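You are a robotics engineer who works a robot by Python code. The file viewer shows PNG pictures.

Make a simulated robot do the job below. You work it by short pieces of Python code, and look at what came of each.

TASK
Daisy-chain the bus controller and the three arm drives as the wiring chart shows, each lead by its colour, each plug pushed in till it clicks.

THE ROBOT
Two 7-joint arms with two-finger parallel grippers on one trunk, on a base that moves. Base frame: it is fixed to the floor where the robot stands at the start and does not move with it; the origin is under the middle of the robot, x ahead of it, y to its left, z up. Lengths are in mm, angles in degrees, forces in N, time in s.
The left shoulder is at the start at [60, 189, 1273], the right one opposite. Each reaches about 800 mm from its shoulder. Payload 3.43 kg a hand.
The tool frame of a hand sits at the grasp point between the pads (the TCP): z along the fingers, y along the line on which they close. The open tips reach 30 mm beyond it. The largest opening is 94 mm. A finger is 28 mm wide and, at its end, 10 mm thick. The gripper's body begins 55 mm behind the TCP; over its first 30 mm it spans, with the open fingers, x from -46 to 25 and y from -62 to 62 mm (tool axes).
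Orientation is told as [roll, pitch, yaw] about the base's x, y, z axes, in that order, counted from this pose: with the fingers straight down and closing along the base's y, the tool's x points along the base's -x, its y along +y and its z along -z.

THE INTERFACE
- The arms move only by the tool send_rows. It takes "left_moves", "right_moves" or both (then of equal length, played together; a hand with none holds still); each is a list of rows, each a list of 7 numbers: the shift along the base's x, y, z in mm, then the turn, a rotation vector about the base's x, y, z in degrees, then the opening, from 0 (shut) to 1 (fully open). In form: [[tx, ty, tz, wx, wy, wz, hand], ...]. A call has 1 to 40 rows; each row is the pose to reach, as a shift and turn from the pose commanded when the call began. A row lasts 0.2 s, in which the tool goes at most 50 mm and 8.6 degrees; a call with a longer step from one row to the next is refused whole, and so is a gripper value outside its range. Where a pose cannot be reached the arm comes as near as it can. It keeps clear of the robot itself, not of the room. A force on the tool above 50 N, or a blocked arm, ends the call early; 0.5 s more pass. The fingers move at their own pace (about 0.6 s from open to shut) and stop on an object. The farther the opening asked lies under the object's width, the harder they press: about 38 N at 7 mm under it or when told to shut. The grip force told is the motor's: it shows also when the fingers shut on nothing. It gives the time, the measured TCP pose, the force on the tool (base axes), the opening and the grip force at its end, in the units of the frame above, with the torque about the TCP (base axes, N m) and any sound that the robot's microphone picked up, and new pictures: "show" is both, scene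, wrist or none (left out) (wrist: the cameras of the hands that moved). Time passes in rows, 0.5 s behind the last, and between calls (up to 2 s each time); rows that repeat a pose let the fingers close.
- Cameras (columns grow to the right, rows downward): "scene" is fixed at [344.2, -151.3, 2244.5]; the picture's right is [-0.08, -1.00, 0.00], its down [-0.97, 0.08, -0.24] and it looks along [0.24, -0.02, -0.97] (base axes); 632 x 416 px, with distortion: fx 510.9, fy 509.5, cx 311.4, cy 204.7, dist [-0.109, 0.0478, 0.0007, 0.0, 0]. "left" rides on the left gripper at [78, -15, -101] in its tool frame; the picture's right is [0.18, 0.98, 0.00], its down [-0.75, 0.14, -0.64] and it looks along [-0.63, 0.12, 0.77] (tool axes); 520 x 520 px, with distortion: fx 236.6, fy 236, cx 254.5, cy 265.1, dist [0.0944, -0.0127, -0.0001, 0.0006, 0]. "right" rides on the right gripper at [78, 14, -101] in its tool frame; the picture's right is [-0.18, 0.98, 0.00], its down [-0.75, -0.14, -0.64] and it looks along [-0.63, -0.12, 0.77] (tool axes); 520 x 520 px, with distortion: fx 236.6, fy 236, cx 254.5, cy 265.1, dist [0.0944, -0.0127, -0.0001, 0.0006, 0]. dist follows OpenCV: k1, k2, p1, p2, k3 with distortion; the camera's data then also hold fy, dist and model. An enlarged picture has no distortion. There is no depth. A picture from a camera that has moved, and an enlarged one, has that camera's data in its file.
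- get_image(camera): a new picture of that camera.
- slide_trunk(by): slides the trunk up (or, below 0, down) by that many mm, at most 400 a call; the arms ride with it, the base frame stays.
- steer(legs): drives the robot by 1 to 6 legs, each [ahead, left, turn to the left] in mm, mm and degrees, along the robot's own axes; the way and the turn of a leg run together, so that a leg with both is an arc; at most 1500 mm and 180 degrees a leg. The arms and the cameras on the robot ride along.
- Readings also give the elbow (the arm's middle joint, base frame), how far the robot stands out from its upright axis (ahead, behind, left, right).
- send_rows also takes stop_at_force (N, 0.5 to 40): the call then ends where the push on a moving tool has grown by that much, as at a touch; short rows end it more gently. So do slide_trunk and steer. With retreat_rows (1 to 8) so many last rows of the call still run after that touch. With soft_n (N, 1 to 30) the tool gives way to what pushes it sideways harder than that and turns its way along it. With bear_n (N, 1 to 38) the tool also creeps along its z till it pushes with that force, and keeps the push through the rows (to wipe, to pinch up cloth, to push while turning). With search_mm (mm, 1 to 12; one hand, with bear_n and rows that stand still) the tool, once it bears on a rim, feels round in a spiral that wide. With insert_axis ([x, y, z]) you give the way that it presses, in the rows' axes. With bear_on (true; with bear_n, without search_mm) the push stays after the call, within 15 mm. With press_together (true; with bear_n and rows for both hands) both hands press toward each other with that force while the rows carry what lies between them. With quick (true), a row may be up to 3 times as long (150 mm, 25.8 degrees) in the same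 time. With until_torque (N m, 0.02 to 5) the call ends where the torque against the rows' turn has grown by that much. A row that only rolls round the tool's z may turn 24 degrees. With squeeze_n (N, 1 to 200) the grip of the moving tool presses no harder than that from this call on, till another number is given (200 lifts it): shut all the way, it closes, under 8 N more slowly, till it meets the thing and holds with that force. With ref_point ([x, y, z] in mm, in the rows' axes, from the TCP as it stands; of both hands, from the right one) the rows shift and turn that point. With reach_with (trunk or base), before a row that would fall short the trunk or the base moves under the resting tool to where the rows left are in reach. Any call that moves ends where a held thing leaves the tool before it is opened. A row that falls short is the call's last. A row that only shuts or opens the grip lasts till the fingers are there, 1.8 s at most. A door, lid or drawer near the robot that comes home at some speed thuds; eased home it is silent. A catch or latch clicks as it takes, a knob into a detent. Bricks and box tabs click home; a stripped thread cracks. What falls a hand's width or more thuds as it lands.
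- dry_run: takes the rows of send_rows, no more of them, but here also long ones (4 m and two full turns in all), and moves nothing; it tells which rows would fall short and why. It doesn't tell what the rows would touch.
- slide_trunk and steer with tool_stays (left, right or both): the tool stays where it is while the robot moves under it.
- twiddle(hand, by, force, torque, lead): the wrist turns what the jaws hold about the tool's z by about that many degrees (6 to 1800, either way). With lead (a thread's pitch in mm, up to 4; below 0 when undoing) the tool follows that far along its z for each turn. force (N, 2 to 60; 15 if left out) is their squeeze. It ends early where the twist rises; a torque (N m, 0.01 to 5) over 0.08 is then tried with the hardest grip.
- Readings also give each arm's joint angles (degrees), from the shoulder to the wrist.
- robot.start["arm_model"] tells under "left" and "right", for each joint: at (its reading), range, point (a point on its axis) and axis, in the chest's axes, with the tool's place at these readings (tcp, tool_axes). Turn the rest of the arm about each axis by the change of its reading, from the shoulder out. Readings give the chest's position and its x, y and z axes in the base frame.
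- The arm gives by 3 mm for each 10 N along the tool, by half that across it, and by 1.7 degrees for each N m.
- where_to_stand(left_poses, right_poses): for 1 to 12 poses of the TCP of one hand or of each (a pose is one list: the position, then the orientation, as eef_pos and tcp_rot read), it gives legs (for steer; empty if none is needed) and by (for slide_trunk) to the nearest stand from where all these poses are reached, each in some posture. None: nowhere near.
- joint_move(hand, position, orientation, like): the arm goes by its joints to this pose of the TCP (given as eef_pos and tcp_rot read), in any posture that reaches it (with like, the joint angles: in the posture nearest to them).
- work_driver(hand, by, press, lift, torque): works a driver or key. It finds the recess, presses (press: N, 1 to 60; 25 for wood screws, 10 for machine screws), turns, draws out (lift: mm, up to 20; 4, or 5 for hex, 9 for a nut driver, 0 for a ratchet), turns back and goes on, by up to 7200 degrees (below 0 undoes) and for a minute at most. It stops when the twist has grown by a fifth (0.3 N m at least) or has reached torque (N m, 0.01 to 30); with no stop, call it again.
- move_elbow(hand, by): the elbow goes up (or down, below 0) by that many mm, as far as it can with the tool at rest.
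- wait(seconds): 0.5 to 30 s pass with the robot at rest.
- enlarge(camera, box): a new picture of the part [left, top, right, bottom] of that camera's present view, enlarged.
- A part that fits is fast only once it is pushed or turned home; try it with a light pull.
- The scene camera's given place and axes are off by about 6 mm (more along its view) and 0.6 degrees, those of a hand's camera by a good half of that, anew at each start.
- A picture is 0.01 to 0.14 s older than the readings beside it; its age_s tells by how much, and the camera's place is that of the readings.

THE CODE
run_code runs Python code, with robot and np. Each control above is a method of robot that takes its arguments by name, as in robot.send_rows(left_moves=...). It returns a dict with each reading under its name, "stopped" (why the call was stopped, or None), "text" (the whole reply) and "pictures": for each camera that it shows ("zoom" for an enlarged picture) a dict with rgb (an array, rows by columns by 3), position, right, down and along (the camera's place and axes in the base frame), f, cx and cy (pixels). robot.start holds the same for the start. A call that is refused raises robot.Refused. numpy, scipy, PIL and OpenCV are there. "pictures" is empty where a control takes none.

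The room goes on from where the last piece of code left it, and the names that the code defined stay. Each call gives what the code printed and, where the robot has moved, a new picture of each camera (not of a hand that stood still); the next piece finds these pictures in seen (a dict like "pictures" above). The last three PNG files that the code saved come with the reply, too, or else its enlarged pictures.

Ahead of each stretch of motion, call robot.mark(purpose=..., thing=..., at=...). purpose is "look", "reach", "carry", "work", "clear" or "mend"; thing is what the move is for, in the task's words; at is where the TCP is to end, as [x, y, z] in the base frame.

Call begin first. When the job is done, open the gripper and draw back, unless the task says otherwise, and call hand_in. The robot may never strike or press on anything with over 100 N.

Request:
begin()

```text
The code runs in /workdir/runs/start0.
clock: 0.0
left_eef_pos: [349.9, -11.9, 1074.2]
left_tcp_rot: [0.0, 0.1, 0.0]
left_wrist_force: [-0.5, -0.2, -1.0]
left_torque: [-0.01, 0.0, 0.0]
left_gripper_width: 93.9
left_finger_force: 0.1
left_joint angles: [-34.5, 23.5, 21.1, 109.0, 0.0, 26.5, 34.5]
left_elbow: [226.7, 78.0, 1506.9]
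right_eef_pos: [262.7, -320.4, 1128.9]
right_tcp_rot: [0.0, 0.1, 0.0]
right_wrist_force: [-0.1, -0.5, 0.2]
right_torque: [0.0, 0.01, 0.02]
right_gripper_width: 93.9
right_finger_force: 0.0
right_joint angles: [32.9, 0.4, 22.0, 132.5, 0.0, 25.1, -32.9]
right_elbow: [139.2, -240.6, 1565.4]
trunk travel left (down, up): [-845.0, 145.0]
robot x, y, heading: [0.3, 1.6, -0.1]
stands out: [405.0, 230.0, 279.0, 382.0]
chest position: [0.5, -1.5, 1273.0]
chest axes: [[1.0, 0.0, -0.0009], [0.0, 1.0, 0.0009], [0.0009, -0.0009, 1.0]]
at 0 s; pictures: scene, right, left
```

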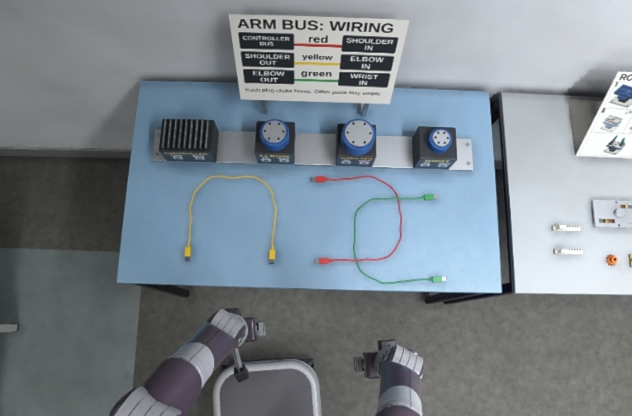

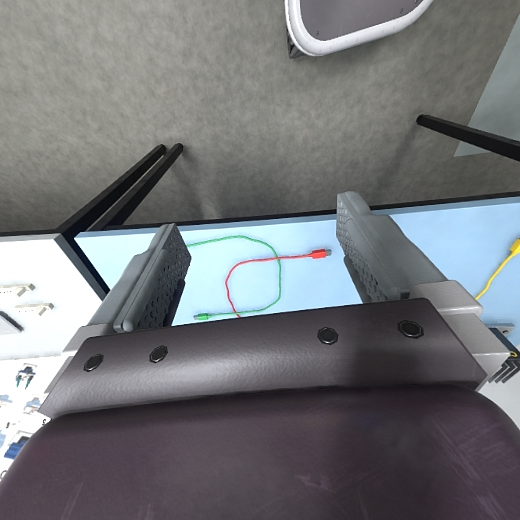

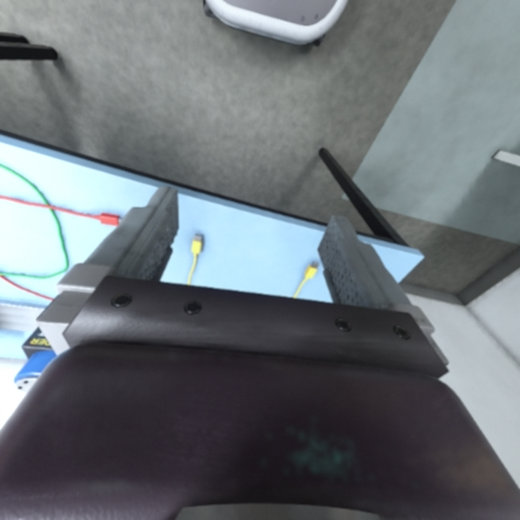

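```python
import cv2, json
from PIL import Image
print(robot.start.keys())
print(robot.start["arm_model"])
for k,v in robot.start["pictures"].items():
    print(k,{a:b for a,b in v.items() if a!='rgb'})
def sv(p,name): Image.fromarray(p['rgb']).save(name)
z=robot.enlarge(camera="scene",box=[220,5,420,115]); print(z['text']); sv(z['pictures']['zoom'],'a.png'); print({a:b for a,b in z['pictures']['zoom'].items() if a!='rgb'}, z['pictures']['zoom']['rgb'].shape)
z=robot.enlarge(camera="scene",box=[145,100,305,190]); sv(z['pictures']['zoom'],'b.png')
z=robot.enlarge(camera="scene",box=[320,100,480,190]); sv(z['pictures']['zoom'],'c.png')
```

```text
dict_keys(['stopped', 'text', 'clock', 'left_eef_pos', 'left_tcp_rot', 'left_wrist_force', 'left_torque', 'left_gripper_width', 'left_finger_force', 'left_joint angles', 'left_elbow', 'right_eef_pos', 'right_tcp_rot', 'right_wrist_force', 'right_torque', 'right_gripper_width', 'right_finger_force', 'right_joint angles', 'right_elbow', 'trunk travel left (down, up)', 'robot x, y, heading', 'stands out', 'chest position', 'chest axes', 'pictures', 'arm_model'])
{'left': {'at': [-34.54, 23.5, 21.06, 108.95, -0.01, 26.49, 34.55], 'range': [[-129.0, 129.0], [-18.0, 155.0], [-26.0, 95.0], [2.0, 147.0], [-164.0, 164.0], [-115.0, 55.0], [-172.0, 172.0]], 'point': [[58.9, 189.9, -99.7], [58.8, 190.0, 0.3], [110.8, 154.3, 146.0], [222.9, 77.2, 234.9], [280.3, 37.6, 173.0], [348.0, -9.0, 8.5], [348.1, -9.1, -61.5]], 'axis': [[-0.0009, 0.0009, 1.0], [0.567, 0.8237, -0.0003], [0.567, 0.8237, -0.0003], [0.567, 0.8237, -0.0003], [-0.3682, 0.2538, 0.8944], [0.5671, 0.8236, -0.0002], [-0.0009, 0.0009, 1.0]], 'slides': [False, False, False, False, False, False, False], 'tcp': [348.2, -9.2, -196.5], 'tool_axes': [[-1.0, 0.0001, -0.0009], [0.0001,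 1.0, -0.0009], [0.0009, -0.0009, -1.0]]}, 'right': {'at': [32.86, 0.45, 21.98, 132.48, -0.01, 25.09, -32.86], 'range': [[-129.0, 129.0], [-18.0, 155.0], [-26.0, 95.0], [2.0, 147.0], [-164.0, 164.0], [-115.0, 55.0], [-172.0, 172.0]], 'point': [[58.9, -187.7, -99.4], [58.8, -187.6, 0.6], [59.7, -188.2, 159.4], [137.4, -238.3, 293.0], [194.7, -275.3, 229.4], [260.4, -317.8, 63.0], [260.4, -317.9, -7.0]], 'axis': [[0.0009, -0.0009, -1.0], [0.5426, 0.84, -0.0003], [0.5426, 0.84, -0.0003], [0.5426, 0.84, -0.0003], [0.357, -0.2309, -0.9051], [0.5425, 0.8401, -0.0004], [0.0009, -0.001, -1.0]], 'slides': [False, False, False, False, False, False, False], 'tcp': [260.5, -318.0, -142.0], 'tool_axes': [[-1.0, -0.0001, -0.0009], [-0.0001, 1.0, -0.001], [0.0009, -0.001, -1.0]]}}
scene {'position': array([ 344.2, -151.3, 2244.5]), 'right': array([-0.0835, -0.9965,  0.    ]), 'down': array([-0.9682,  0.0811, -0.2367]), 'along': array([ 0.2359, -0.0198, -0.9716]), 'f': 510.9, 'cx': 311.4, 'cy': 204.7, 'fy': 509.5, 'dist': array([-0.109 ,  0.0478,  0.0007,  0.    ,  0.    ]), 'model': 'radial', 'age_s': 0.041}
right {'position': array([ 184.1, -306.5, 1229.8]), 'right': array([0.1822, 0.9832, 0.0015]), 'down': array([ 0.7536, -0.1405,  0.6421]), 'along': array([ 0.6315, -0.1159, -0.7666]), 'f': 236.6, 'cx': 254.5, 'cy': 265.1, 'fy': 236.0, 'dist': array([ 0.0944, -0.0127, -0.0001,  0.0006,  0.    ]), 'model': 'radial', 'age_s': 0.035}
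left {'position': array([ 273.3,  -25.4, 1174. ]), 'right': array([-1.844e-01,  9.828e-01, -4.000e-04]), 'down': array([0.7545, 0.1418, 0.6409]), 'along': array([ 0.6299,  0.1179, -0.7677]), 'f': 236.6, 'cx': 254.5, 'cy': 265.1, 'fy': 236.0, 'dist': array([ 0.0944, -0.0127, -0.0001,  0.0006,  0.    ]), 'model': 'radial', 'age_s': 0.031}
3.09 times; it has an f, cx and cy of its own
{'position': array([ 344.2, -151.3, 2244.5]), 'right': array([-0.0835, -0.9965,  0.    ]), 'down': array([-0.9682,  0.0811, -0.2367]), 'along': array([ 0.2359, -0.0198, -0.9716]), 'f': 1581.0, 'cx': 288.6, 'cy': 663.7, 'age_s': 0.041} (415, 632, 3)
at 0 s; pictures: a.png, b.png, c.png
```

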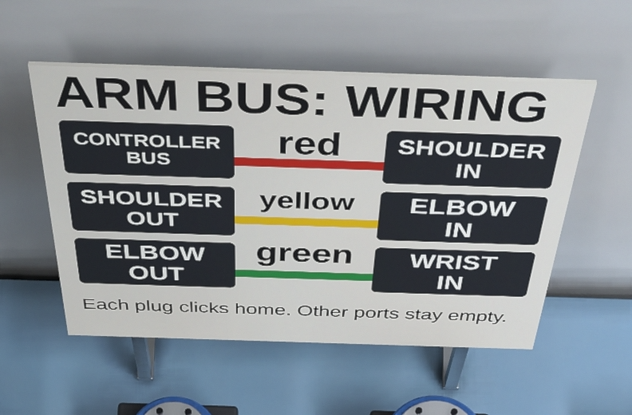

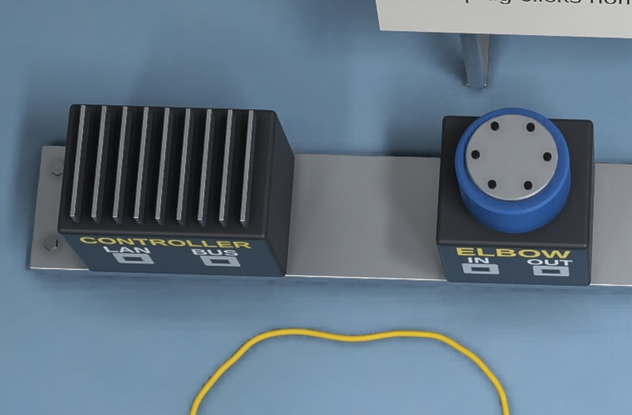

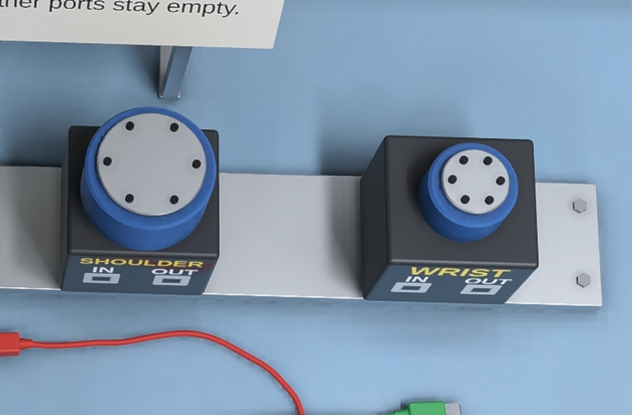

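```python
def zoom(cam,box,name=None):
    z=robot.enlarge(camera=cam,box=[float(b) for b in box])['pictures']['zoom']
    if name: sv(z,name)
    return z
Z={}
Z['y']=zoom("scene",[165,165,300,275],'a.png')
Z['r']=zoom("scene",[300,165,460,290],'b.png')
Z['p']=zoom("scene",[240,140,310,180],'c.png')
```

```text
at 0 s; pictures: a.png, b.png, c.png
```

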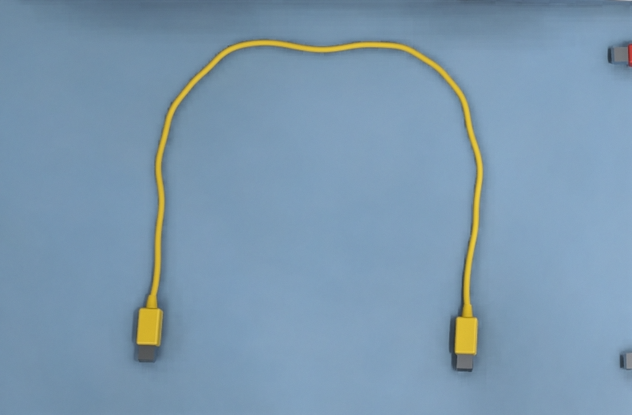

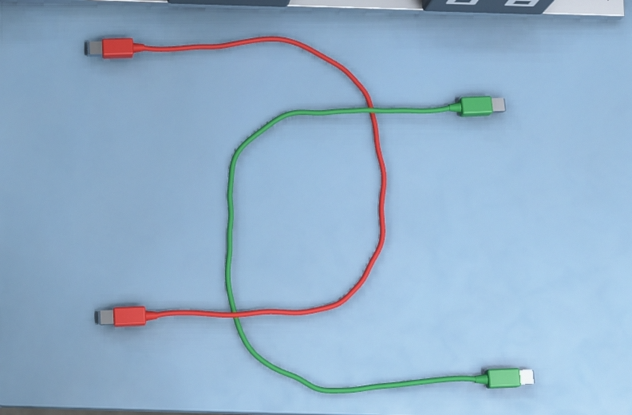

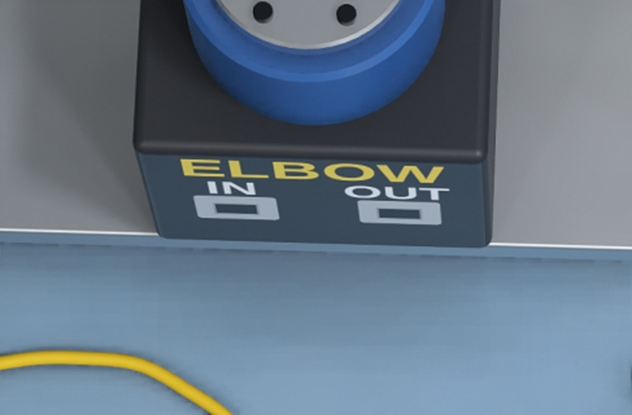

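```python
def sheet(ps,name,cols=2,scale=1):
    ims=[p['rgb'] if isinstance(p,dict) else p for p in ps]
    h=max(i.shape[0] for i in ims); w=max(i.shape[1] for i in ims)
    rows=(len(ims)+cols-1)//cols
    S=np.zeros((rows*h,cols*w,3),np.uint8)
    for k,i in enumerate(ims):
        S[(k//cols)*h:(k//cols)*h+i.shape[0],(k%cols)*w:(k%cols)*w+i.shape[1]]=i
    if scale!=1: S=cv2.resize(S,None,fx=scale,fy=scale,interpolation=cv2.INTER_CUBIC)
    Image.fromarray(S).save(name)
def zc(cam,u,v,w,h=None):
    h=h or (w*416/632 if cam=='scene' else w)
    return zoom(cam,[u-w/2,v-h/2,u+w/2,v+h/2])
names=['y1','y2','r1','r2','g1','g2']
px={'y1':(187,255),'y2':(272,256),'r1':(318,180),'r2':(322,261),'g1':(431,197),'g2':(439,279)}
for n in names: Z[n]=zc('scene',*px[n],50)
sheet([Z[n] for n in names],'a.png')
Z['x1']=zc('scene',397,198,50);Z['x2']=zc('scene',356,260,50)
sheet([Z['x1'],Z['x2']],'b.png')
Z['Ly2']=zc('left',197,246,60);Z['Ly1']=zc('left',311,271,60);Z['Rr2']=zc('right',319,254,60);Z['Rg1']=zc('right',203,317,60)
sheet([Z['Ly2'],Z['Ly1'],Z['Rr2'],Z['Rg1']],'c.png')
```

```text
at 0 s; pictures: a.png, b.png, c.png
```

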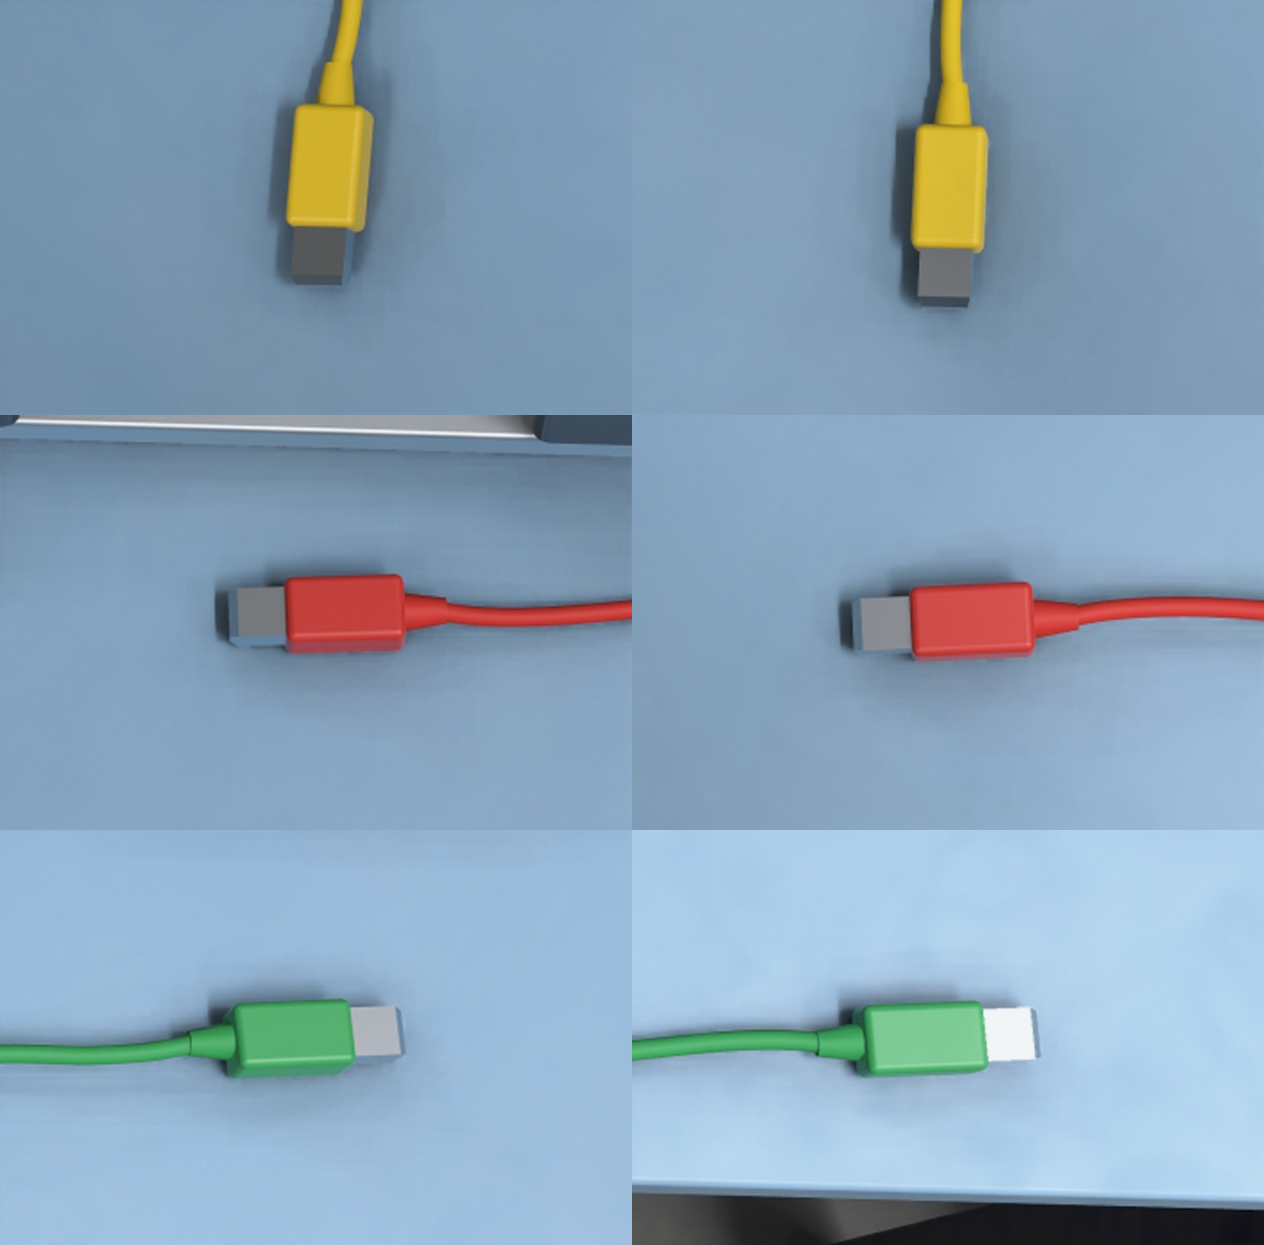

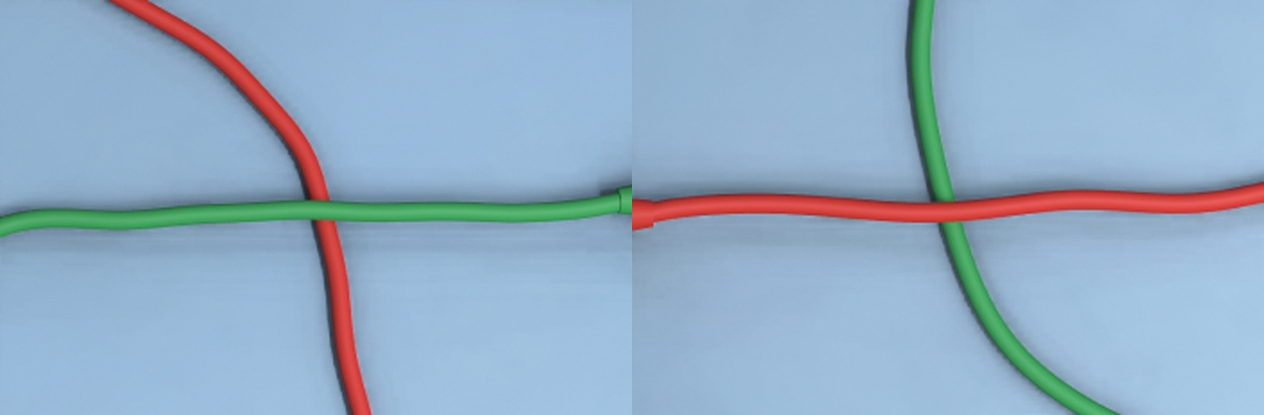

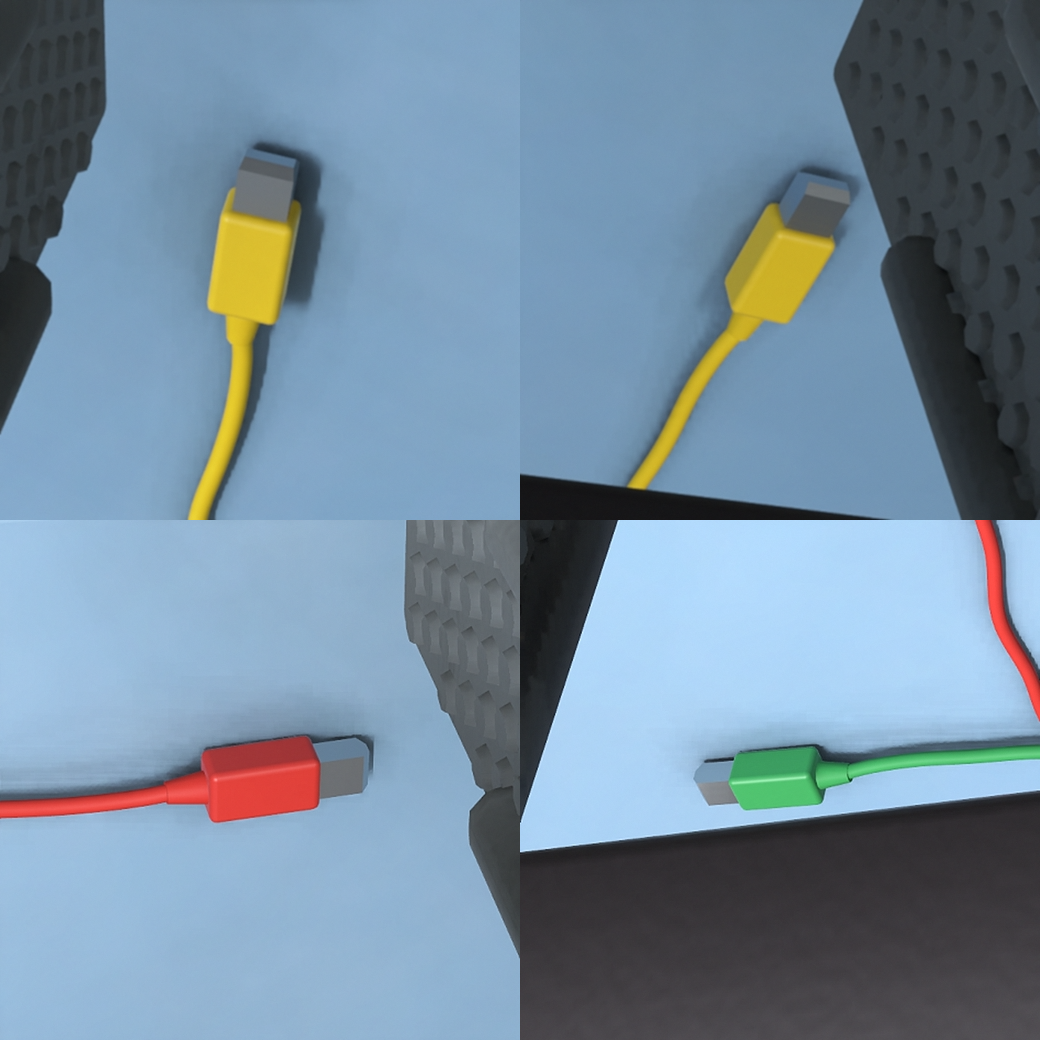

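```python
def ray(p,u,v):
    if 'dist' in p and p.get('dist') is not None:
        K=np.array([[p['f'],0,p['cx']],[0,p.get('fy',p['f']),p['cy']],[0,0,1.]])
        x,y=cv2.undistortPointsIter(np.array([[[u,v]]],float),K,np.array(p['dist'],float),None,None,(3,50,1e-9))[0,0]
    else: x=(u-p['cx'])/p['f']; y=(v-p['cy'])/p['f']
    d=x*np.array(p['right'])+y*np.array(p['down'])+np.array(p['along'])
    return np.array(p['position'],float),d/np.linalg.norm(d)
def proj(p,X):
    d=np.array(X,float)-p['position']; z=d@p['along']; x=d@p['right']/z; y=d@p['down']/z
    if 'dist' in p and p.get('dist') is not None:
        k1,k2,p1,p2,k3=p['dist']; r2=x*x+y*y; s=1+k1*r2+k2*r2*r2
        x,y=x*s+2*p1*x*y+p2*(r2+2*x*x), y*s+p1*(r2+2*y*y)+2*p2*x*y
    return np.array([p['f']*x+p['cx'],p.get('fy',p['f'])*y+p['cy']]).T
def tri(rs):
    A=np.zeros((3,3));b=np.zeros(3)
    for o,d in rs:
        M=np.eye(3)-np.outer(d,d);A+=M;b+=M@o
    X=np.linalg.solve(A,b)
    return X,[round(float(np.linalg.norm(np.cross(X-o,d))),2) for o,d in rs]
def onz(p,u,v,z):
    o,d=ray(p,u,v); return o+d*(z-o[2])/d[2]
np.set_printoptions(precision=2,suppress=True,linewidth=150)
print('y2',tri([ray(Z['y2'],948-632,186),ray(Z['Ly2'],250,267)]))
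print('y1',tri([ray(Z['y1'],326,165),ray(Z['Ly1'],784-520,275)]))
print('r2',tri([ray(Z['r2'],972-632,618-415),ray(Z['Rr2'],265,792-520)]))
print('g1',tri([ray(Z['g1'],295,1031-830),ray(Z['Rg1'],781-520,791-520)]))
S0=robot.start['pictures']['scene'];L0=robot.start['pictures']['left'];R0=robot.start['pictures']['right']
Z['Lr2']=zc('left',108,219,60)
Z['Lc']=zc('left',415,255,60);Z['Sc']=zc('scene',122,280,50)
Z['Rc']=zc('right',72,240,60);Z['Sc2']=zc('scene',500,290,50)
sheet([Z['Lr2'],Z['Lc'],Z['Rc']],'a.png',3)
sheet([Z['Sc'],Z['Sc2']],'b.png',2)
for n,(u,v) in dict(ctl=(187,150),elb=(275,152),sho=(356,154),wri=(434,158)).items(): Z[n]=zc('scene',u,v,64)
sheet([Z[n] for n in ['ctl','elb','sho','wri']],'c.png')
```

```text
y2 (array([551.62, -71.24, 813.92]), [14.56, 14.56])
y1 (array([594.12, 176.85, 777.76]), [13.08, 13.08])
r2 (array([ 531.78, -212.14,  801.34]), [10.25, 10.25])
g1 (array([ 683.5 , -532.08,  820.68]), [9.13, 9.13])
at 0 s; pictures: a.png, b.png, c.png
```

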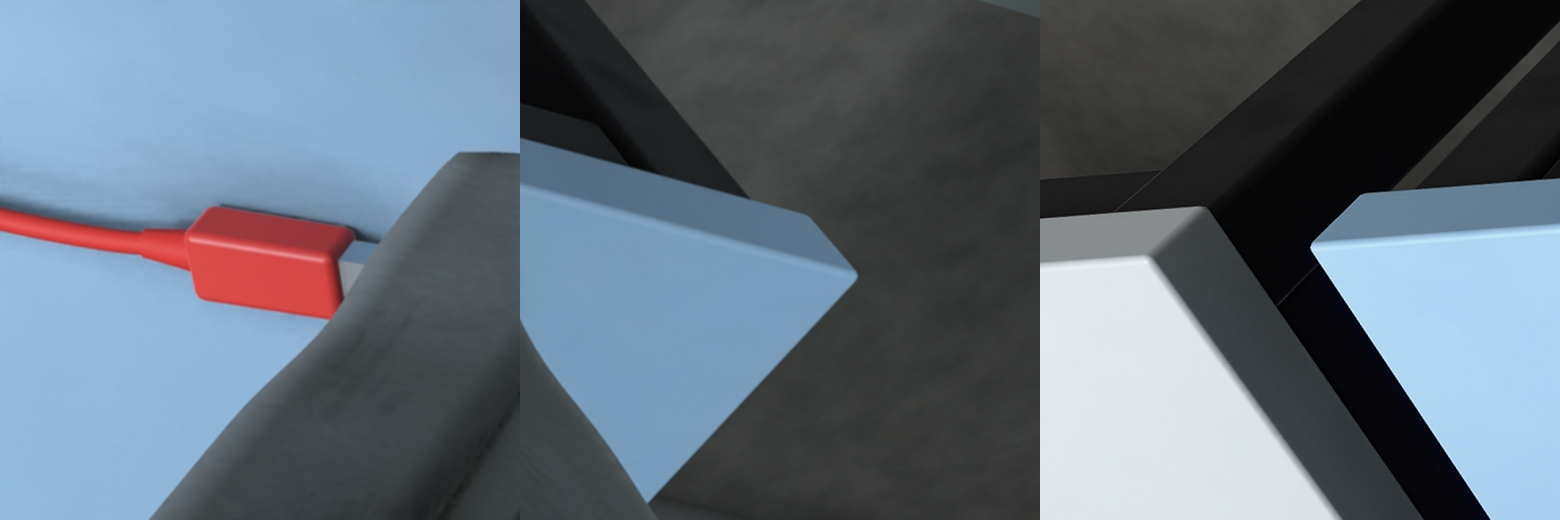

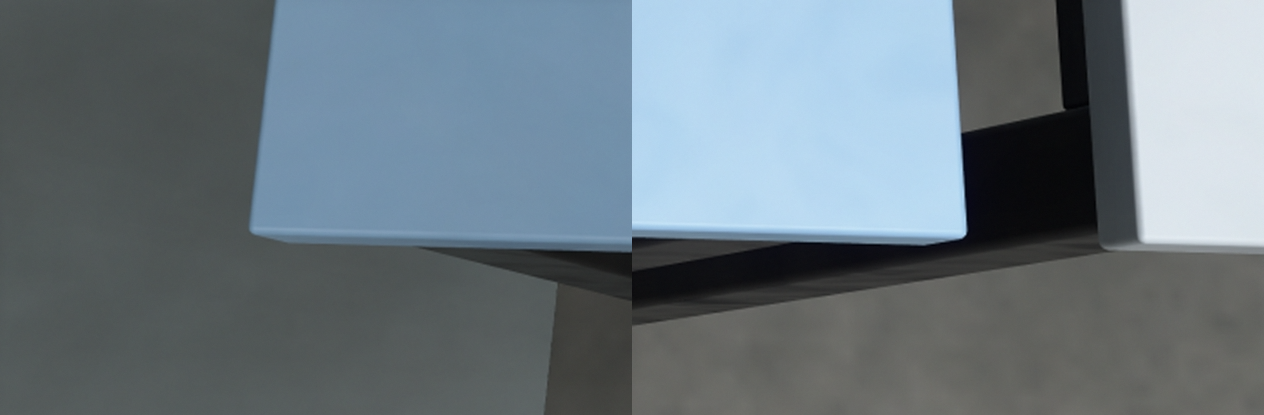

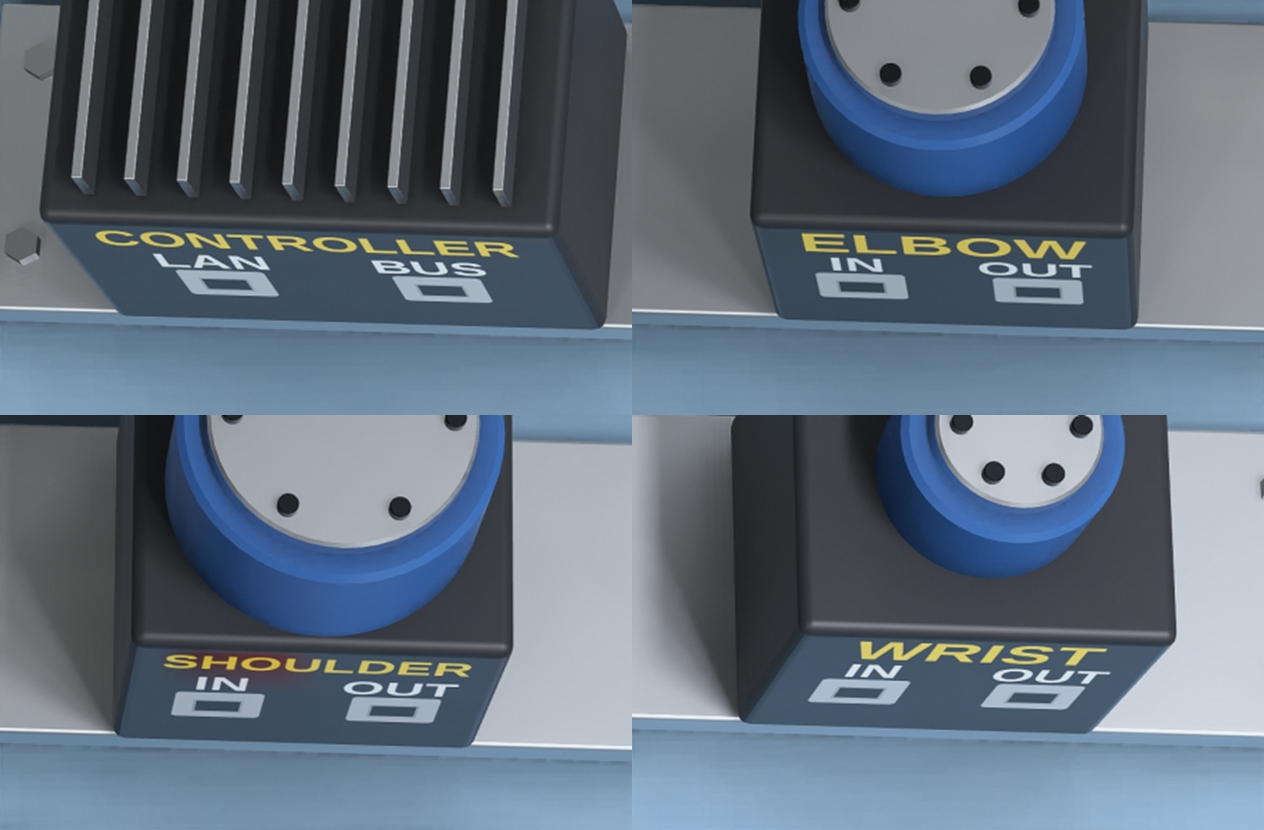

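```python
from scipy.spatial.transform import Rotation as Rot
from scipy.optimize import least_squares
def corr(p,c):
    q={k:v for k,v in p.items()}
    R=np.array([p['right'],p['down'],p['along']]).T
    R2=R@Rot.from_rotvec(np.radians(c[3:6])).as_matrix()
    q['position']=np.array(p['position'])+R@c[:3]
    q['right'],q['down'],q['along']=R2.T
    return q
obs0=[('scene',Z['y2'],948-632,186,'y2'),('left',Z['Ly2'],250,267,'y2'),
('scene',Z['y1'],326,165,'y1'),('left',Z['Ly1'],784-520,275,'y1'),
('scene',Z['r2'],972-632,618-415,'r2'),('right',Z['Rr2'],265,792-520,'r2'),('left',Z['Lr2'],263,278,'r2'),
('scene',Z['g1'],295,1031-830,'g1'),('right',Z['Rg1'],781-520,791-520,'g1'),
('scene',Z['Sc'],251,231,'cl'),('left',Z['Lc'],857-520,276,'cl'),
('scene',Z['Sc2'],966-632,234,'cr'),('right',Z['Rc'],1311-1040,247,'cr'),
('scene',Z['Sc2'],1140-632,244,'cw'),('right',Z['Rc'],1149-1040,258,'cw')]
pn=['y2','y1','r2','g1','cl','cr','cw']
def res(x):
    C={'scene':x[0:6],'left':x[6:12],'right':x[12:18]}
    P={n:x[18+3*i:21+3*i] for i,n in enumerate(pn)}
    r=[]
    for cam,p,u,v,n in obs0: r+=list((proj(corr(p,C[cam]),P[n])-[u,v])/2.)
    r+=list(C['scene']/[6,6,10,.6,.6,.6])+list(C['left']/[3,3,4,.35,.35,.35])+list(C['right']/[3,3,4,.35,.35,.35])
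    for n in ['y1','r2','g1']: r.append((P[n][2]-P['y2'][2])/.3)
    r.append((P['cl'][2]-P['cr'][2])/.3); r.append((P['y2'][2]-P['cr'][2]-15)/2)
    return np.array(r)
x0=np.zeros(18+3*len(pn))
for i,n in enumerate(pn): x0[18+3*i:21+3*i]=tri([ray(p,u,v) for c,p,u,v,m in obs0 if m==n])[0]
s=least_squares(res,x0); x=s.x
print(s.cost, x[:18].reshape(3,6)); print(x[18:].reshape(-1,3))
cov=np.linalg.inv(s.jac.T@s.jac); print(np.sqrt(np.diag(cov)))
C={'scene':x[0:6],'left':x[6:12],'right':x[12:18]}
zt=x[18+3*4+2]; zp=x[20]
def so(n,u,v,z): return onz(corr(Z[n],C['scene']),u,v,z)
print('device base corners')
for n,pts in dict(ctl=[(120,315),(602,329)],elb=[(778-632,318),(1136-632,329)],sho=[(117,736-415),(471,747-415)],wri=[(743-632,723-415),(1090-632,734-415)]).items():
    print(n,[so(n,u,v,zt+8) for u,v in pts])
print('plug r2', so('r2',912-632,588-415,zp),so('r2',912-632,655-415,zp),so('r2',1033-632,650-415,zp),so('r2',853-632,625-415,zp-3))
print('nose', so('r2',880-632,597.5-415,zp-2),so('r2',880-632,650-415,zp-2))
```

```text
7.935759887249225 [[ 1.06 -1.81  3.94 -0.11  0.86 -0.71]
 [ 1.36  2.15 -3.8  -0.37  0.29  0.17]
 [-1.16 -2.03  3.42  0.02 -0.14  0.16]]
[[ 553.44  -81.98  810.16]
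 [ 577.55  155.78  810.11]
 [ 525.46 -226.62  810.25]
 [ 689.92 -549.18  810.16]
 [ 506.88  363.51  796.72]
 [ 396.73 -727.35  796.69]
 [ 391.64 -767.24  797.57]]
[5.36 5.49 8.87 0.25 0.24 0.25 2.6  2.53 3.09 0.3  0.24 0.21 2.69 2.48 3.02 0.21 0.29 0.22 4.01 2.95 4.86 4.4  4.02 4.86 3.81 3.04 4.85 5.3  4.91
 4.87 4.38 5.52 4.86 3.95 6.19 4.86 4.04 6.57 4.98]
device base corners
ctl [array([854.55, 214.16, 804.72]), array([839.89,  67.71, 804.72])]
elb [array([827.88, -54.47, 804.72]), array([ 816.88, -162.33,  804.72])]
sho [array([ 804.81, -284.31,  804.72]), array([ 793.87, -391.31,  804.72])]
wri [array([ 781.17, -514.25,  804.72]), array([ 770.25, -620.33,  804.72])]
plug r2 [ 532.89 -213.57  810.16] [ 517.8  -212.38  810.16] [ 516.94 -239.66  810.16] [ 525.89 -199.74  807.16]
nose [ 531.53 -206.27  808.16] [ 519.69 -205.35  808.16]
at 0 s; pictures: none, as the robot has not moved
```

```python
yawT=-5.77
N=np.array([np.cos(np.radians(yawT)),np.sin(np.radians(yawT)),0]); T=np.array([-N[1],N[0],0]); U=np.array([0,0,1.])
F0=np.array([816.88,-162.33,0])
def onplane(p,u,v,P0,n):
    o,d=ray(p,u,v); return o+d*((P0-o)@n)/(d@n)
def tf(X): X=np.array(X,float); return np.array([X@N,X@T,X[...,2]]).T
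ports={}
for n,k,u,v in [('lan','ctl',227,283),('bus','ctl',443,289),('ein','elb',862-632,285.5),('eout','elb',1038-632,291.5),('sin','sho',218,704.5-415),('sout','sho',393,710-415),('win','wri',859-632,691-415),('wout','wri',1032-632,697-415)]:
    ports[n]=onplane(corr(Z[k],C['scene']),u,v,F0,N); print(n,ports[n],tf(ports[n]))
for k,u,v in [('ctl',555,232),('elb',1128-632,233),('sho',508,655-415),('wri',1170-632,640-415)]: print('top',tf(onplane(corr(Z[k],C['scene']),u,v,F0,N)))
print('bezel',[tf(onplane(corr(Z['elb'],C['scene']),u-632,v,F0,N)) for u,v in [(993,278),(1083,305),(1015,286),(1061,298)]])
pl={'y1':(326,165),'y2':(316,186),'r1':(345,608-415),'r2':(340,203),'g1':(295,201),'g2':(927-632,1036-830)}
plugs={n:so(n,*pl[n],zp) for n in pl}
for n in plugs: print(n,plugs[n],tf(plugs[n]))
print('corners',tf(x[30:33]),tf(x[33:36]))
cab={'y':('y',[(151,308),(158,260),(160,200),(160,160),(172,110),(200,75),(230,49),(262,42),(322,49),(380,44),(410,49),(440,70),(464,100),(479,165),(475,230),(467,280),(467,316)]),
'r':('r',[(134,47),(180,49),(230,44),(275,38),(310,50),(350,75),(372,108),(383,180),(382,240),(365,275),(335,306),(300,312),(235,315),(145,316)]),
'g':('r',[(460,106),(420,111),(370,110),(290,114),(260,131),(236,153),(231,210),(228,275),(237,320),(255,355),(290,377),(325,390),(400,385),(487,378)])}
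for c,(k,pts) in cab.items():
    P=np.array([so(k,u,v,zt+2) for u,v in pts]); print(c,np.linalg.norm(np.diff(P,axis=0),axis=1).sum()); print(tf(P)[:,:2].round().tolist())
Sc=corr(S0,C['scene'])
print('chart posts',tf(onz(Sc,266,114,zt)),tf(onz(Sc,363,117,zt)))
print('base',onz(Sc,265,360,300),onz(Sc,265,360,200))
sv(zoom('scene',[90,270,450,416]),'a.png')
```

```text
lan [850.86 173.9  837.48] [829.06 258.56 837.48]
bus [844.36 109.58 837.93] [829.06 193.92 837.93]
ein [824.99 -82.06 838.34] [829.06   1.3  838.34]
eout [ 819.75 -133.91  837.67] [829.06 -50.82 837.67]
sin [ 801.76 -312.    838.4 ] [ 829.06 -229.81  838.4 ]
sout [ 796.52 -363.78  838.16] [ 829.06 -281.86  838.16]
win [ 778.54 -541.8   838.43] [ 829.06 -460.79  838.43]
wout [ 773.28 -593.77  837.66] [ 829.06 -513.02  837.66]
top [829.06 150.91 892.72]
top [829.06 -78.43 892.67]
top [ 829.06 -308.67  890.83]
top [ 829.06 -538.02  893.23]
bezel [array([829.06, -37.96, 848.91]), array([829.06, -63.87, 826.25]), array([829.06, -44.17, 842.14]), array([829.06, -57.48, 832.23])]
y1 [577.82 155.61 810.16] [559.25 212.92 810.16]
y2 [553.72 -81.98 810.16] [559.16 -25.89 810.16]
r1 [ 765.36 -235.45  810.16] [ 785.16 -157.32  810.16]
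r2 [ 525.14 -226.53  810.16] [ 545.26 -172.59  810.16]
g1 [ 689.85 -549.57  810.16] [ 741.61 -477.43  810.16]
g2 [ 449.07 -541.94  810.16] [ 501.28 -494.04  810.16]
corners [467.77 412.63 796.72] [ 467.84 -683.78  796.69]
y 598.907705812047
[[575.0, 215.0], [612.0, 213.0], [659.0, 215.0], [691.0, 218.0], [731.0, 211.0], [760.0, 192.0], [782.0, 170.0], [788.0, 145.0], [784.0, 98.0], [790.0, 52.0], [786.0, 29.0], [770.0, 4.0], [746.0, -16.0], [694.0, -30.0], [642.0, -29.0], [603.0, -24.0], [575.0, -26.0]]
r 597.9264688550763
[[789.0, -172.0], [788.0, -214.0], [794.0, -259.0], [801.0, -299.0], [791.0, -331.0], [769.0, -367.0], [739.0, -386.0], [673.0, -395.0], [619.0, -393.0], [588.0, -378.0], [560.0, -351.0], [554.0, -321.0], [550.0, -264.0], [547.0, -186.0]]
g 604.3738793827364
[[743.0, -465.0], [737.0, -429.0], [737.0, -384.0], [731.0, -313.0], [714.0, -286.0], [694.0, -265.0], [642.0, -260.0], [584.0, -258.0], [545.0, -266.0], [516.0, -282.0], [498.0, -312.0], [487.0, -342.0], [493.0, -407.0], [501.0, -482.0]]
chart posts [990.83  12.33 796.72] [ 990.83 -283.88  796.72]
base [237.5   -7.74 300.  ] [231.87  -0.28 200.  ]
at 0 s; pictures: a.png
```

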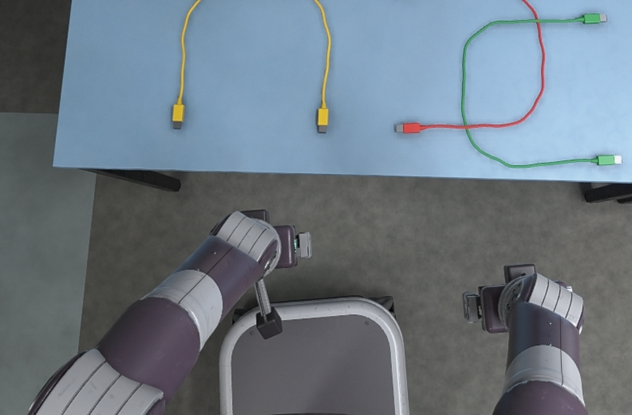

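```python
Z['hl']=zc('scene',238,340,110);Z['hr']=zc('scene',388,362,110)
sheet([Z['hl'],Z['hr']],'a.png')
Z['fr1']=zoom('right',[300,170,520,390]);Z['fr2']=zoom('right',[10,200,230,420])
Z['fl1']=zoom('left',[270,190,470,390]);Z['fl2']=zoom('left',[10,170,210,370])
sheet([Z['fr2'],Z['fr1'],Z['fl2'],Z['fl1']],'b.png')
Z['sho2']=zc('scene',356,140,90);Z['Lsho']=zc('left',40,360,70)
sheet([Z['sho2'],Z['Lsho']],'c.png')
```

```text
at 0 s; pictures: a.png, b.png, c.png
```

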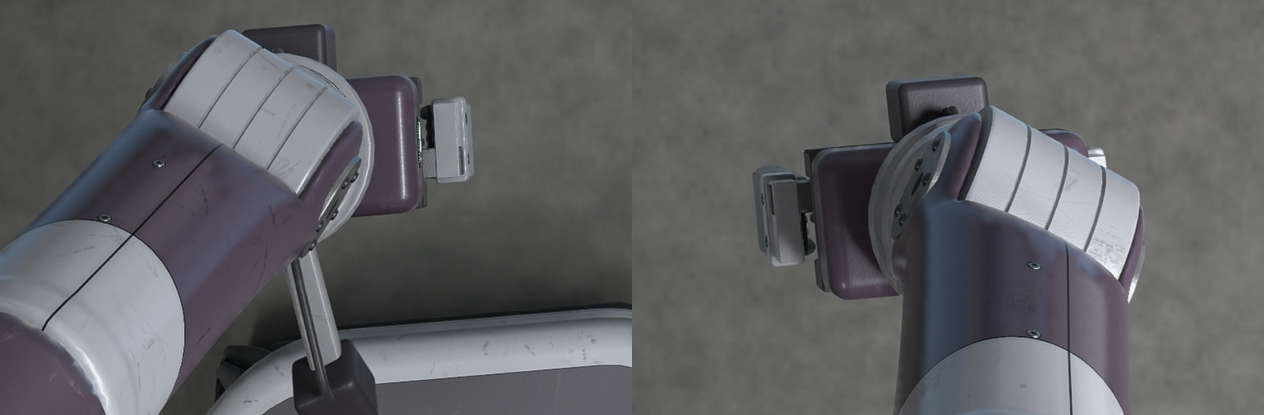

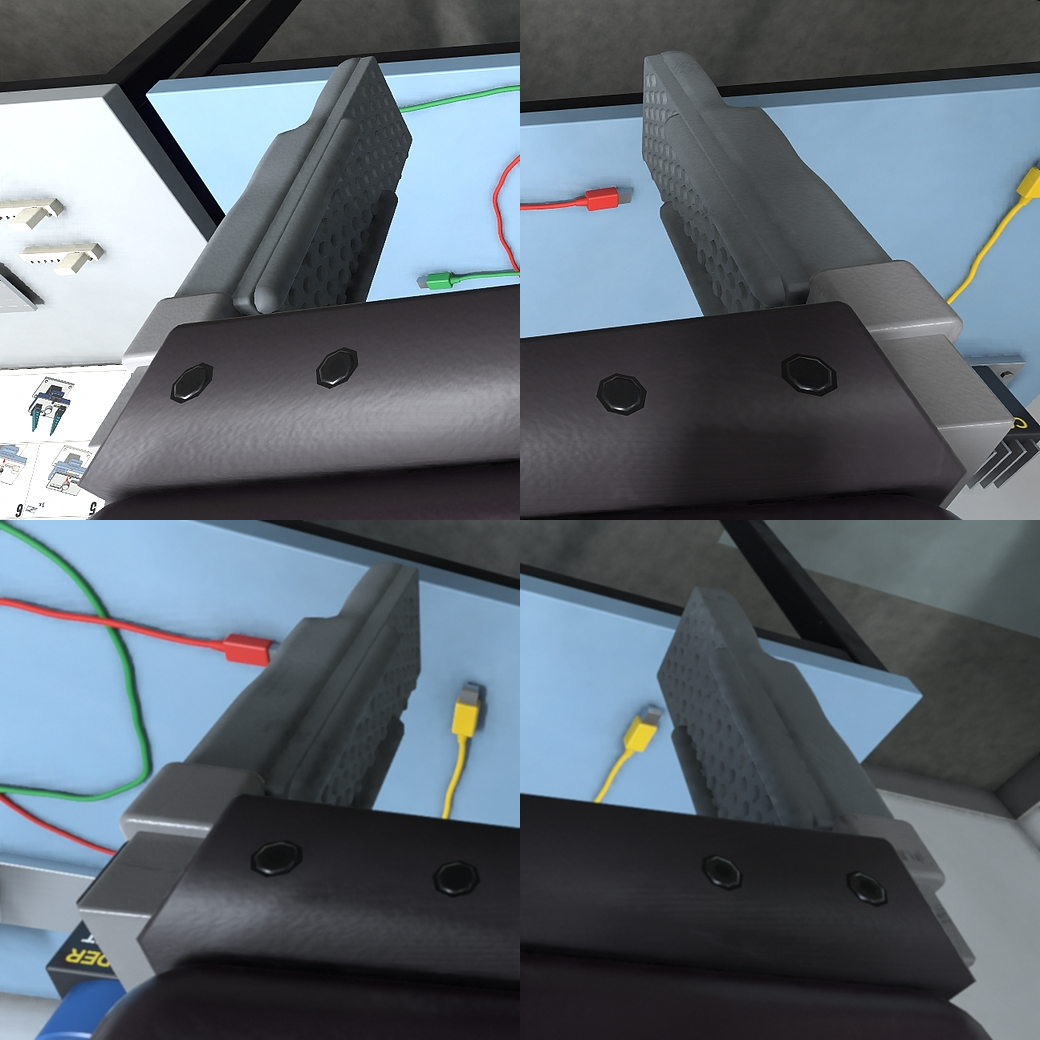

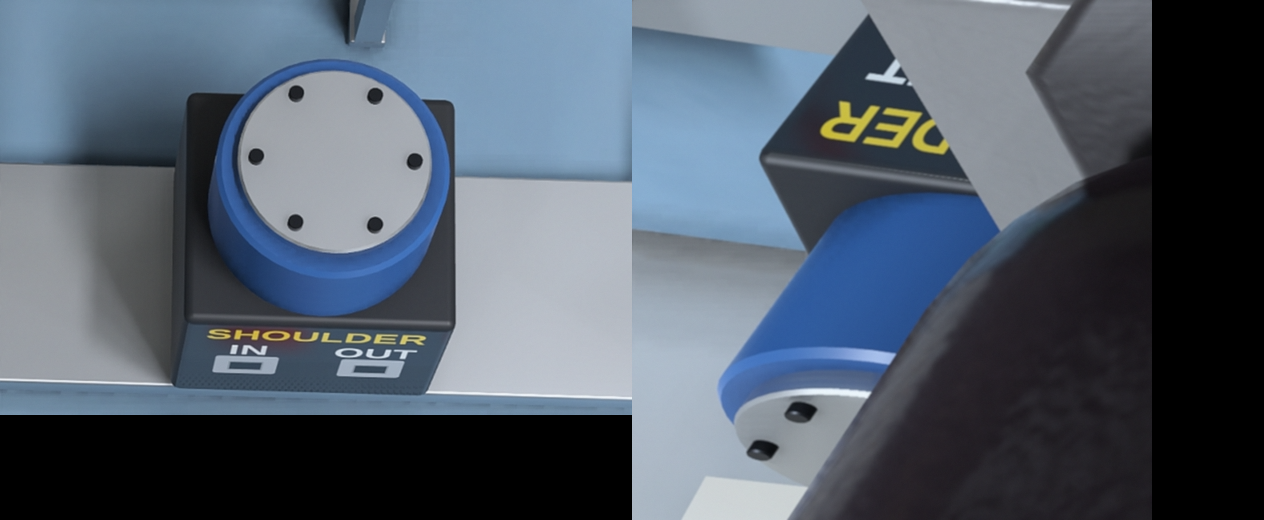

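```python
RD=np.diag([-1.,1,-1])
def Rrpy(r): return Rot.from_euler('xyz',r,degrees=True).as_matrix()@RD
def rpyR(R): return Rot.from_matrix(R@RD).as_euler('xyz',degrees=True)
st=robot.start
def pose(h,s=None):
    s=s or st
    return np.array(s[h+'_eef_pos'],float),Rrpy(s[h+'_tcp_rot'])
def toolcam(p,h,s=None):
    P,R=pose(h,s); q=dict(p); q['position']=R.T@(p['position']-P)
    for k in ['right','down','along']: q[k]=R.T@p[k]
    return q
for k,h in [('fr1','right'),('fl1','left')]:
    q=toolcam(Z[k],h); print(q['position'],q['right'],q['down'],q['along'])
def tr(k,u,v): return ray(toolcam(Z[k],'right' if k[1]=='r' else 'left'),u%520,v%520)
print('tip -y +x',tri([tr('fr2',374,57),tr('fl2',418,569)]))
print('tip -y -x',tri([tr('fr2',412,139),tr('fl2',421,667)]))
print('tip +y +x',tri([tr('fr1',644,57),tr('fl1',695,585)]))
print('tip +y -x',tri([tr('fr1',643,152),tr('fl1',657,677)]))
print('rail -y',tri([tr('fr2',175,325),tr('fl2',237,795)]),tri([tr('fr2',81,485),tr('fl2',137,937)]))
print('rail +y',tri([tr('fr1',848,303),tr('fl1',888,840)]),tri([tr('fr1',966,474),tr('fl1',975,981)]))
for k,pts in dict(fr2=[(374,57),(412,139)],fr1=[(644,57),(643,152)],fl2=[(418,569),(421,667)],fl1=[(695,585),(657,677)]).items():
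    for u,v in pts:
        o,d=tr(k,u,v); print(k,o+d*(30-o[2])/d[2])
P,R=pose('right'); q=toolcam(corr(Z['hr'],C['scene']),'right')
for u,v,z in [(806,150,-60),(817,288,-60),(765,172,-65),(903,82,-95),(985,82,-95),(1088,140,-95),(870,210,-115)]: print(onz(q,u-632,v,z))
q=toolcam(corr(Z['hl'],C['scene']),'left')
for u,v,z in [(423,78,-60),(424,208,-60),(470,100,-65),(374,150,-115),(292,372,-110),(348,340,-110),(375,375,-110)]: print(onz(q,u,v,z))
print('screws',tri([ray(corr(Z['sho2'],C['scene']),375,224),ray(corr(Z['Lsho'],C['left']),799-632,415)]))
print('corner',tf(tri([ray(corr(Z['sho2'],C['scene']),452,327),ray(corr(Z['Lsho'],C['left']),763-632,158)])[0]))
```

```text
[  78.78   13.9  -100.76] [-0.18  0.98 -0.  ] [-0.75 -0.14 -0.64] [-0.63 -0.12  0.77]
[ 76.77 -13.5  -99.67] [0.18 0.98 0.  ] [-0.75  0.14 -0.64] [-0.63  0.12  0.77]
tip -y +x (array([ 20.  , -43.04,  19.21]), [1.4, 1.4])
tip -y -x (array([ -3.09, -42.33,  18.08]), [2.51, 2.51])
tip +y +x (array([ 5.95, 54.98, 50.71]), [1.94, 1.94])
tip +y -x (array([-24.11,  55.1 ,  48.96]), [2.17, 2.17])
rail -y (array([ 35.71, -37.11, -63.8 ]), [2.33, 2.33]) (array([ 37.28, -35.77, -79.33]), [3.19, 3.19])
rail +y (array([ 19.16,  52.23, -49.11]), [4.0, 4.0]) (array([ 24.91,  47.16, -72.77]), [4.77, 4.77])
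fr2 [ 13.02 -48.21  30.  ]
fr2 [-14.6  -47.99  30.  ]
fr1 [14.07 49.89 30.  ]
fr1 [-13.35  50.57  30.  ]
fl2 [ 16.51 -45.81  30.  ]
fl2 [ -7.95 -45.53  30.  ]
fl1 [17.51 44.88 30.  ]
fl1 [-9.02 45.47 30.  ]
[-24.41  50.2  -60.  ]
[ 23.32  50.97 -60.  ]
[-18.21  66.3  -65.  ]
[-46.71  17.57 -95.  ]
[-44.52 -11.43 -95.  ]
[-22.15 -45.45 -95.  ]
[  -6.09   36.38 -115.  ]
[-23.37 -45.38 -60.  ]
[ 24.72 -43.37 -60.  ]
[-13.74 -63.22 -65.  ]
[   2.13  -31.2  -115.  ]
[  76.78    1.94 -110.  ]
[  67.39  -18.42 -110.  ]
[  80.06  -27.49 -110.  ]
screws (array([ 817.71, -354.04,  953.79]), [0.21, 0.21])
corner [ 827.59 -307.3   898.31]
at 0 s; pictures: none, as the robot has not moved
```

```python
AM=robot.start['arm_model']
def fk(h,q):
    m=AM[h]; R=np.eye(3); t=np.zeros(3); pts=[]
    for i in range(7):
        a=np.array(m['axis'][i]); p=np.array(m['point'][i]); pts.append(R@p+t)
        Ri=Rot.from_rotvec(a/np.linalg.norm(a)*np.radians(q[i]-m['at'][i])).as_matrix()
        t=R@(p-Ri@p)+t; R=R@Ri
    return R@np.array(m['tcp'])+t, R@np.array(m['tool_axes']).T, np.array(pts)
def ik(h,P,R,chest,q0=None):
    m=AM[h]; lo,hi=np.array(m['range']).T
    q0=np.array(m['at'] if q0 is None else q0,float)
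    def f(q):
        p,r,_=fk(h,q)
        return np.r_[p+chest-P,np.degrees(Rot.from_matrix(r@R.T).as_rotvec())*3,(q[2]-21)*.02]
    s=least_squares(f,np.clip(q0,lo+.1,hi-.1),bounds=(lo,hi)); return s.x,np.linalg.norm(s.fun[:6])
TH=25.
def Rh(head,th=TH): return Rrpy([0,-th,head])   # head: base yaw in which the plug's nose points
def W(n,t,z): return n*N+t*T+z*U
print(Rh(0))
def hd(a): return np.array([np.cos(np.radians(a)),np.sin(np.radians(a)),0])
def tcp_for(c,head,th=TH,h=6.5):  # c: plug body's centre
    R=Rh(head,th); low=c-hd(head)*13.5+U*(1.5-h); return low-R@np.array([14,0,30.])
chest=np.array([200,-122,1273.])
jobs=[('right','r1',93,'sin'),('left','r2',93,'bus'),('left','y2',-180,'sout'),('left','y1',180,'ein'),('right','g1',-87,'eout'),('right','g2',-87,'win')]
for h,n,a,pt in jobs:
    c=plugs[n]-U*6.5; e=ports[pt]-N*14; q=None
    for s_ in np.linspace(1,0,7):
        head=yawT+a*(1-s_); q,err=ik(h,tcp_for(c+(e-c)*s_,head),Rh(head),chest,q)
        if s_ in(0,.5,1): print(h,n,s_,q.round(),round(err,1))
```

```text
[[-0.91  0.    0.42]
 [ 0.    1.    0.  ]
 [-0.42  0.   -0.91]]
right r1 1.0 [ -1.  69.  21.  71.  28.  -6. -22.] 0.0
right r1 0.5 [   4.   74.   21.   63. -103.  -18.   62.] 0.0
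right r1 0.0 [   3.   87.   21.   31. -145.  -47.   64.] 0.0
left r2 1.0 [   6.   74.   21.   54. -140.   -8.  129.] 0.0
left r2 0.5 [-29.  69.  21.  79. -86.  23. 153.] 0.0
left r2 0.0 [-56.  81.  21.  47. -18.  53. 158.] 0.0
left y2 1.0 [-44. 112. -12.  20. -23.  36.  53.] 32.3
left y2 0.5 [ -24.   76.   21.   57.   54.   30. -120.] 0.0
left y2 0.0 [ -22.   71.   30.   59.   10.   45. -172.] 0.0
left y1 1.0 [ -17.   74.   21.   55.  139.   -7. -129.] 0.0
left y1 0.5 [-17.  74.  21.  62. 136. -37. -40.] 0.0
left y1 0.0 [  9.  90. -12.  89. 164. -37.  -1.] 11.1
right g1 1.0 [ -23.   76.   21.   50.  133.  -16. -108.] 0.0
right g1 0.5 [ -6.  72.  21.  69. 100. -21. -48.] 0.0
right g1 0.0 [ 18.  79.  21.  54. 127. -31. -58.] 0.0
right g2 1.0 [  29.   73.   21.   59. -112.  -10.   92.] 0.0
right g2 0.5 [ 29.  67.  21.  96.  18. -29.   3.] 0.0
right g2 0.0 [ 34.  72.  21. 110.  33. -41.  30.] 0.0
at 0 s; pictures: none, as the robot has not moved
```

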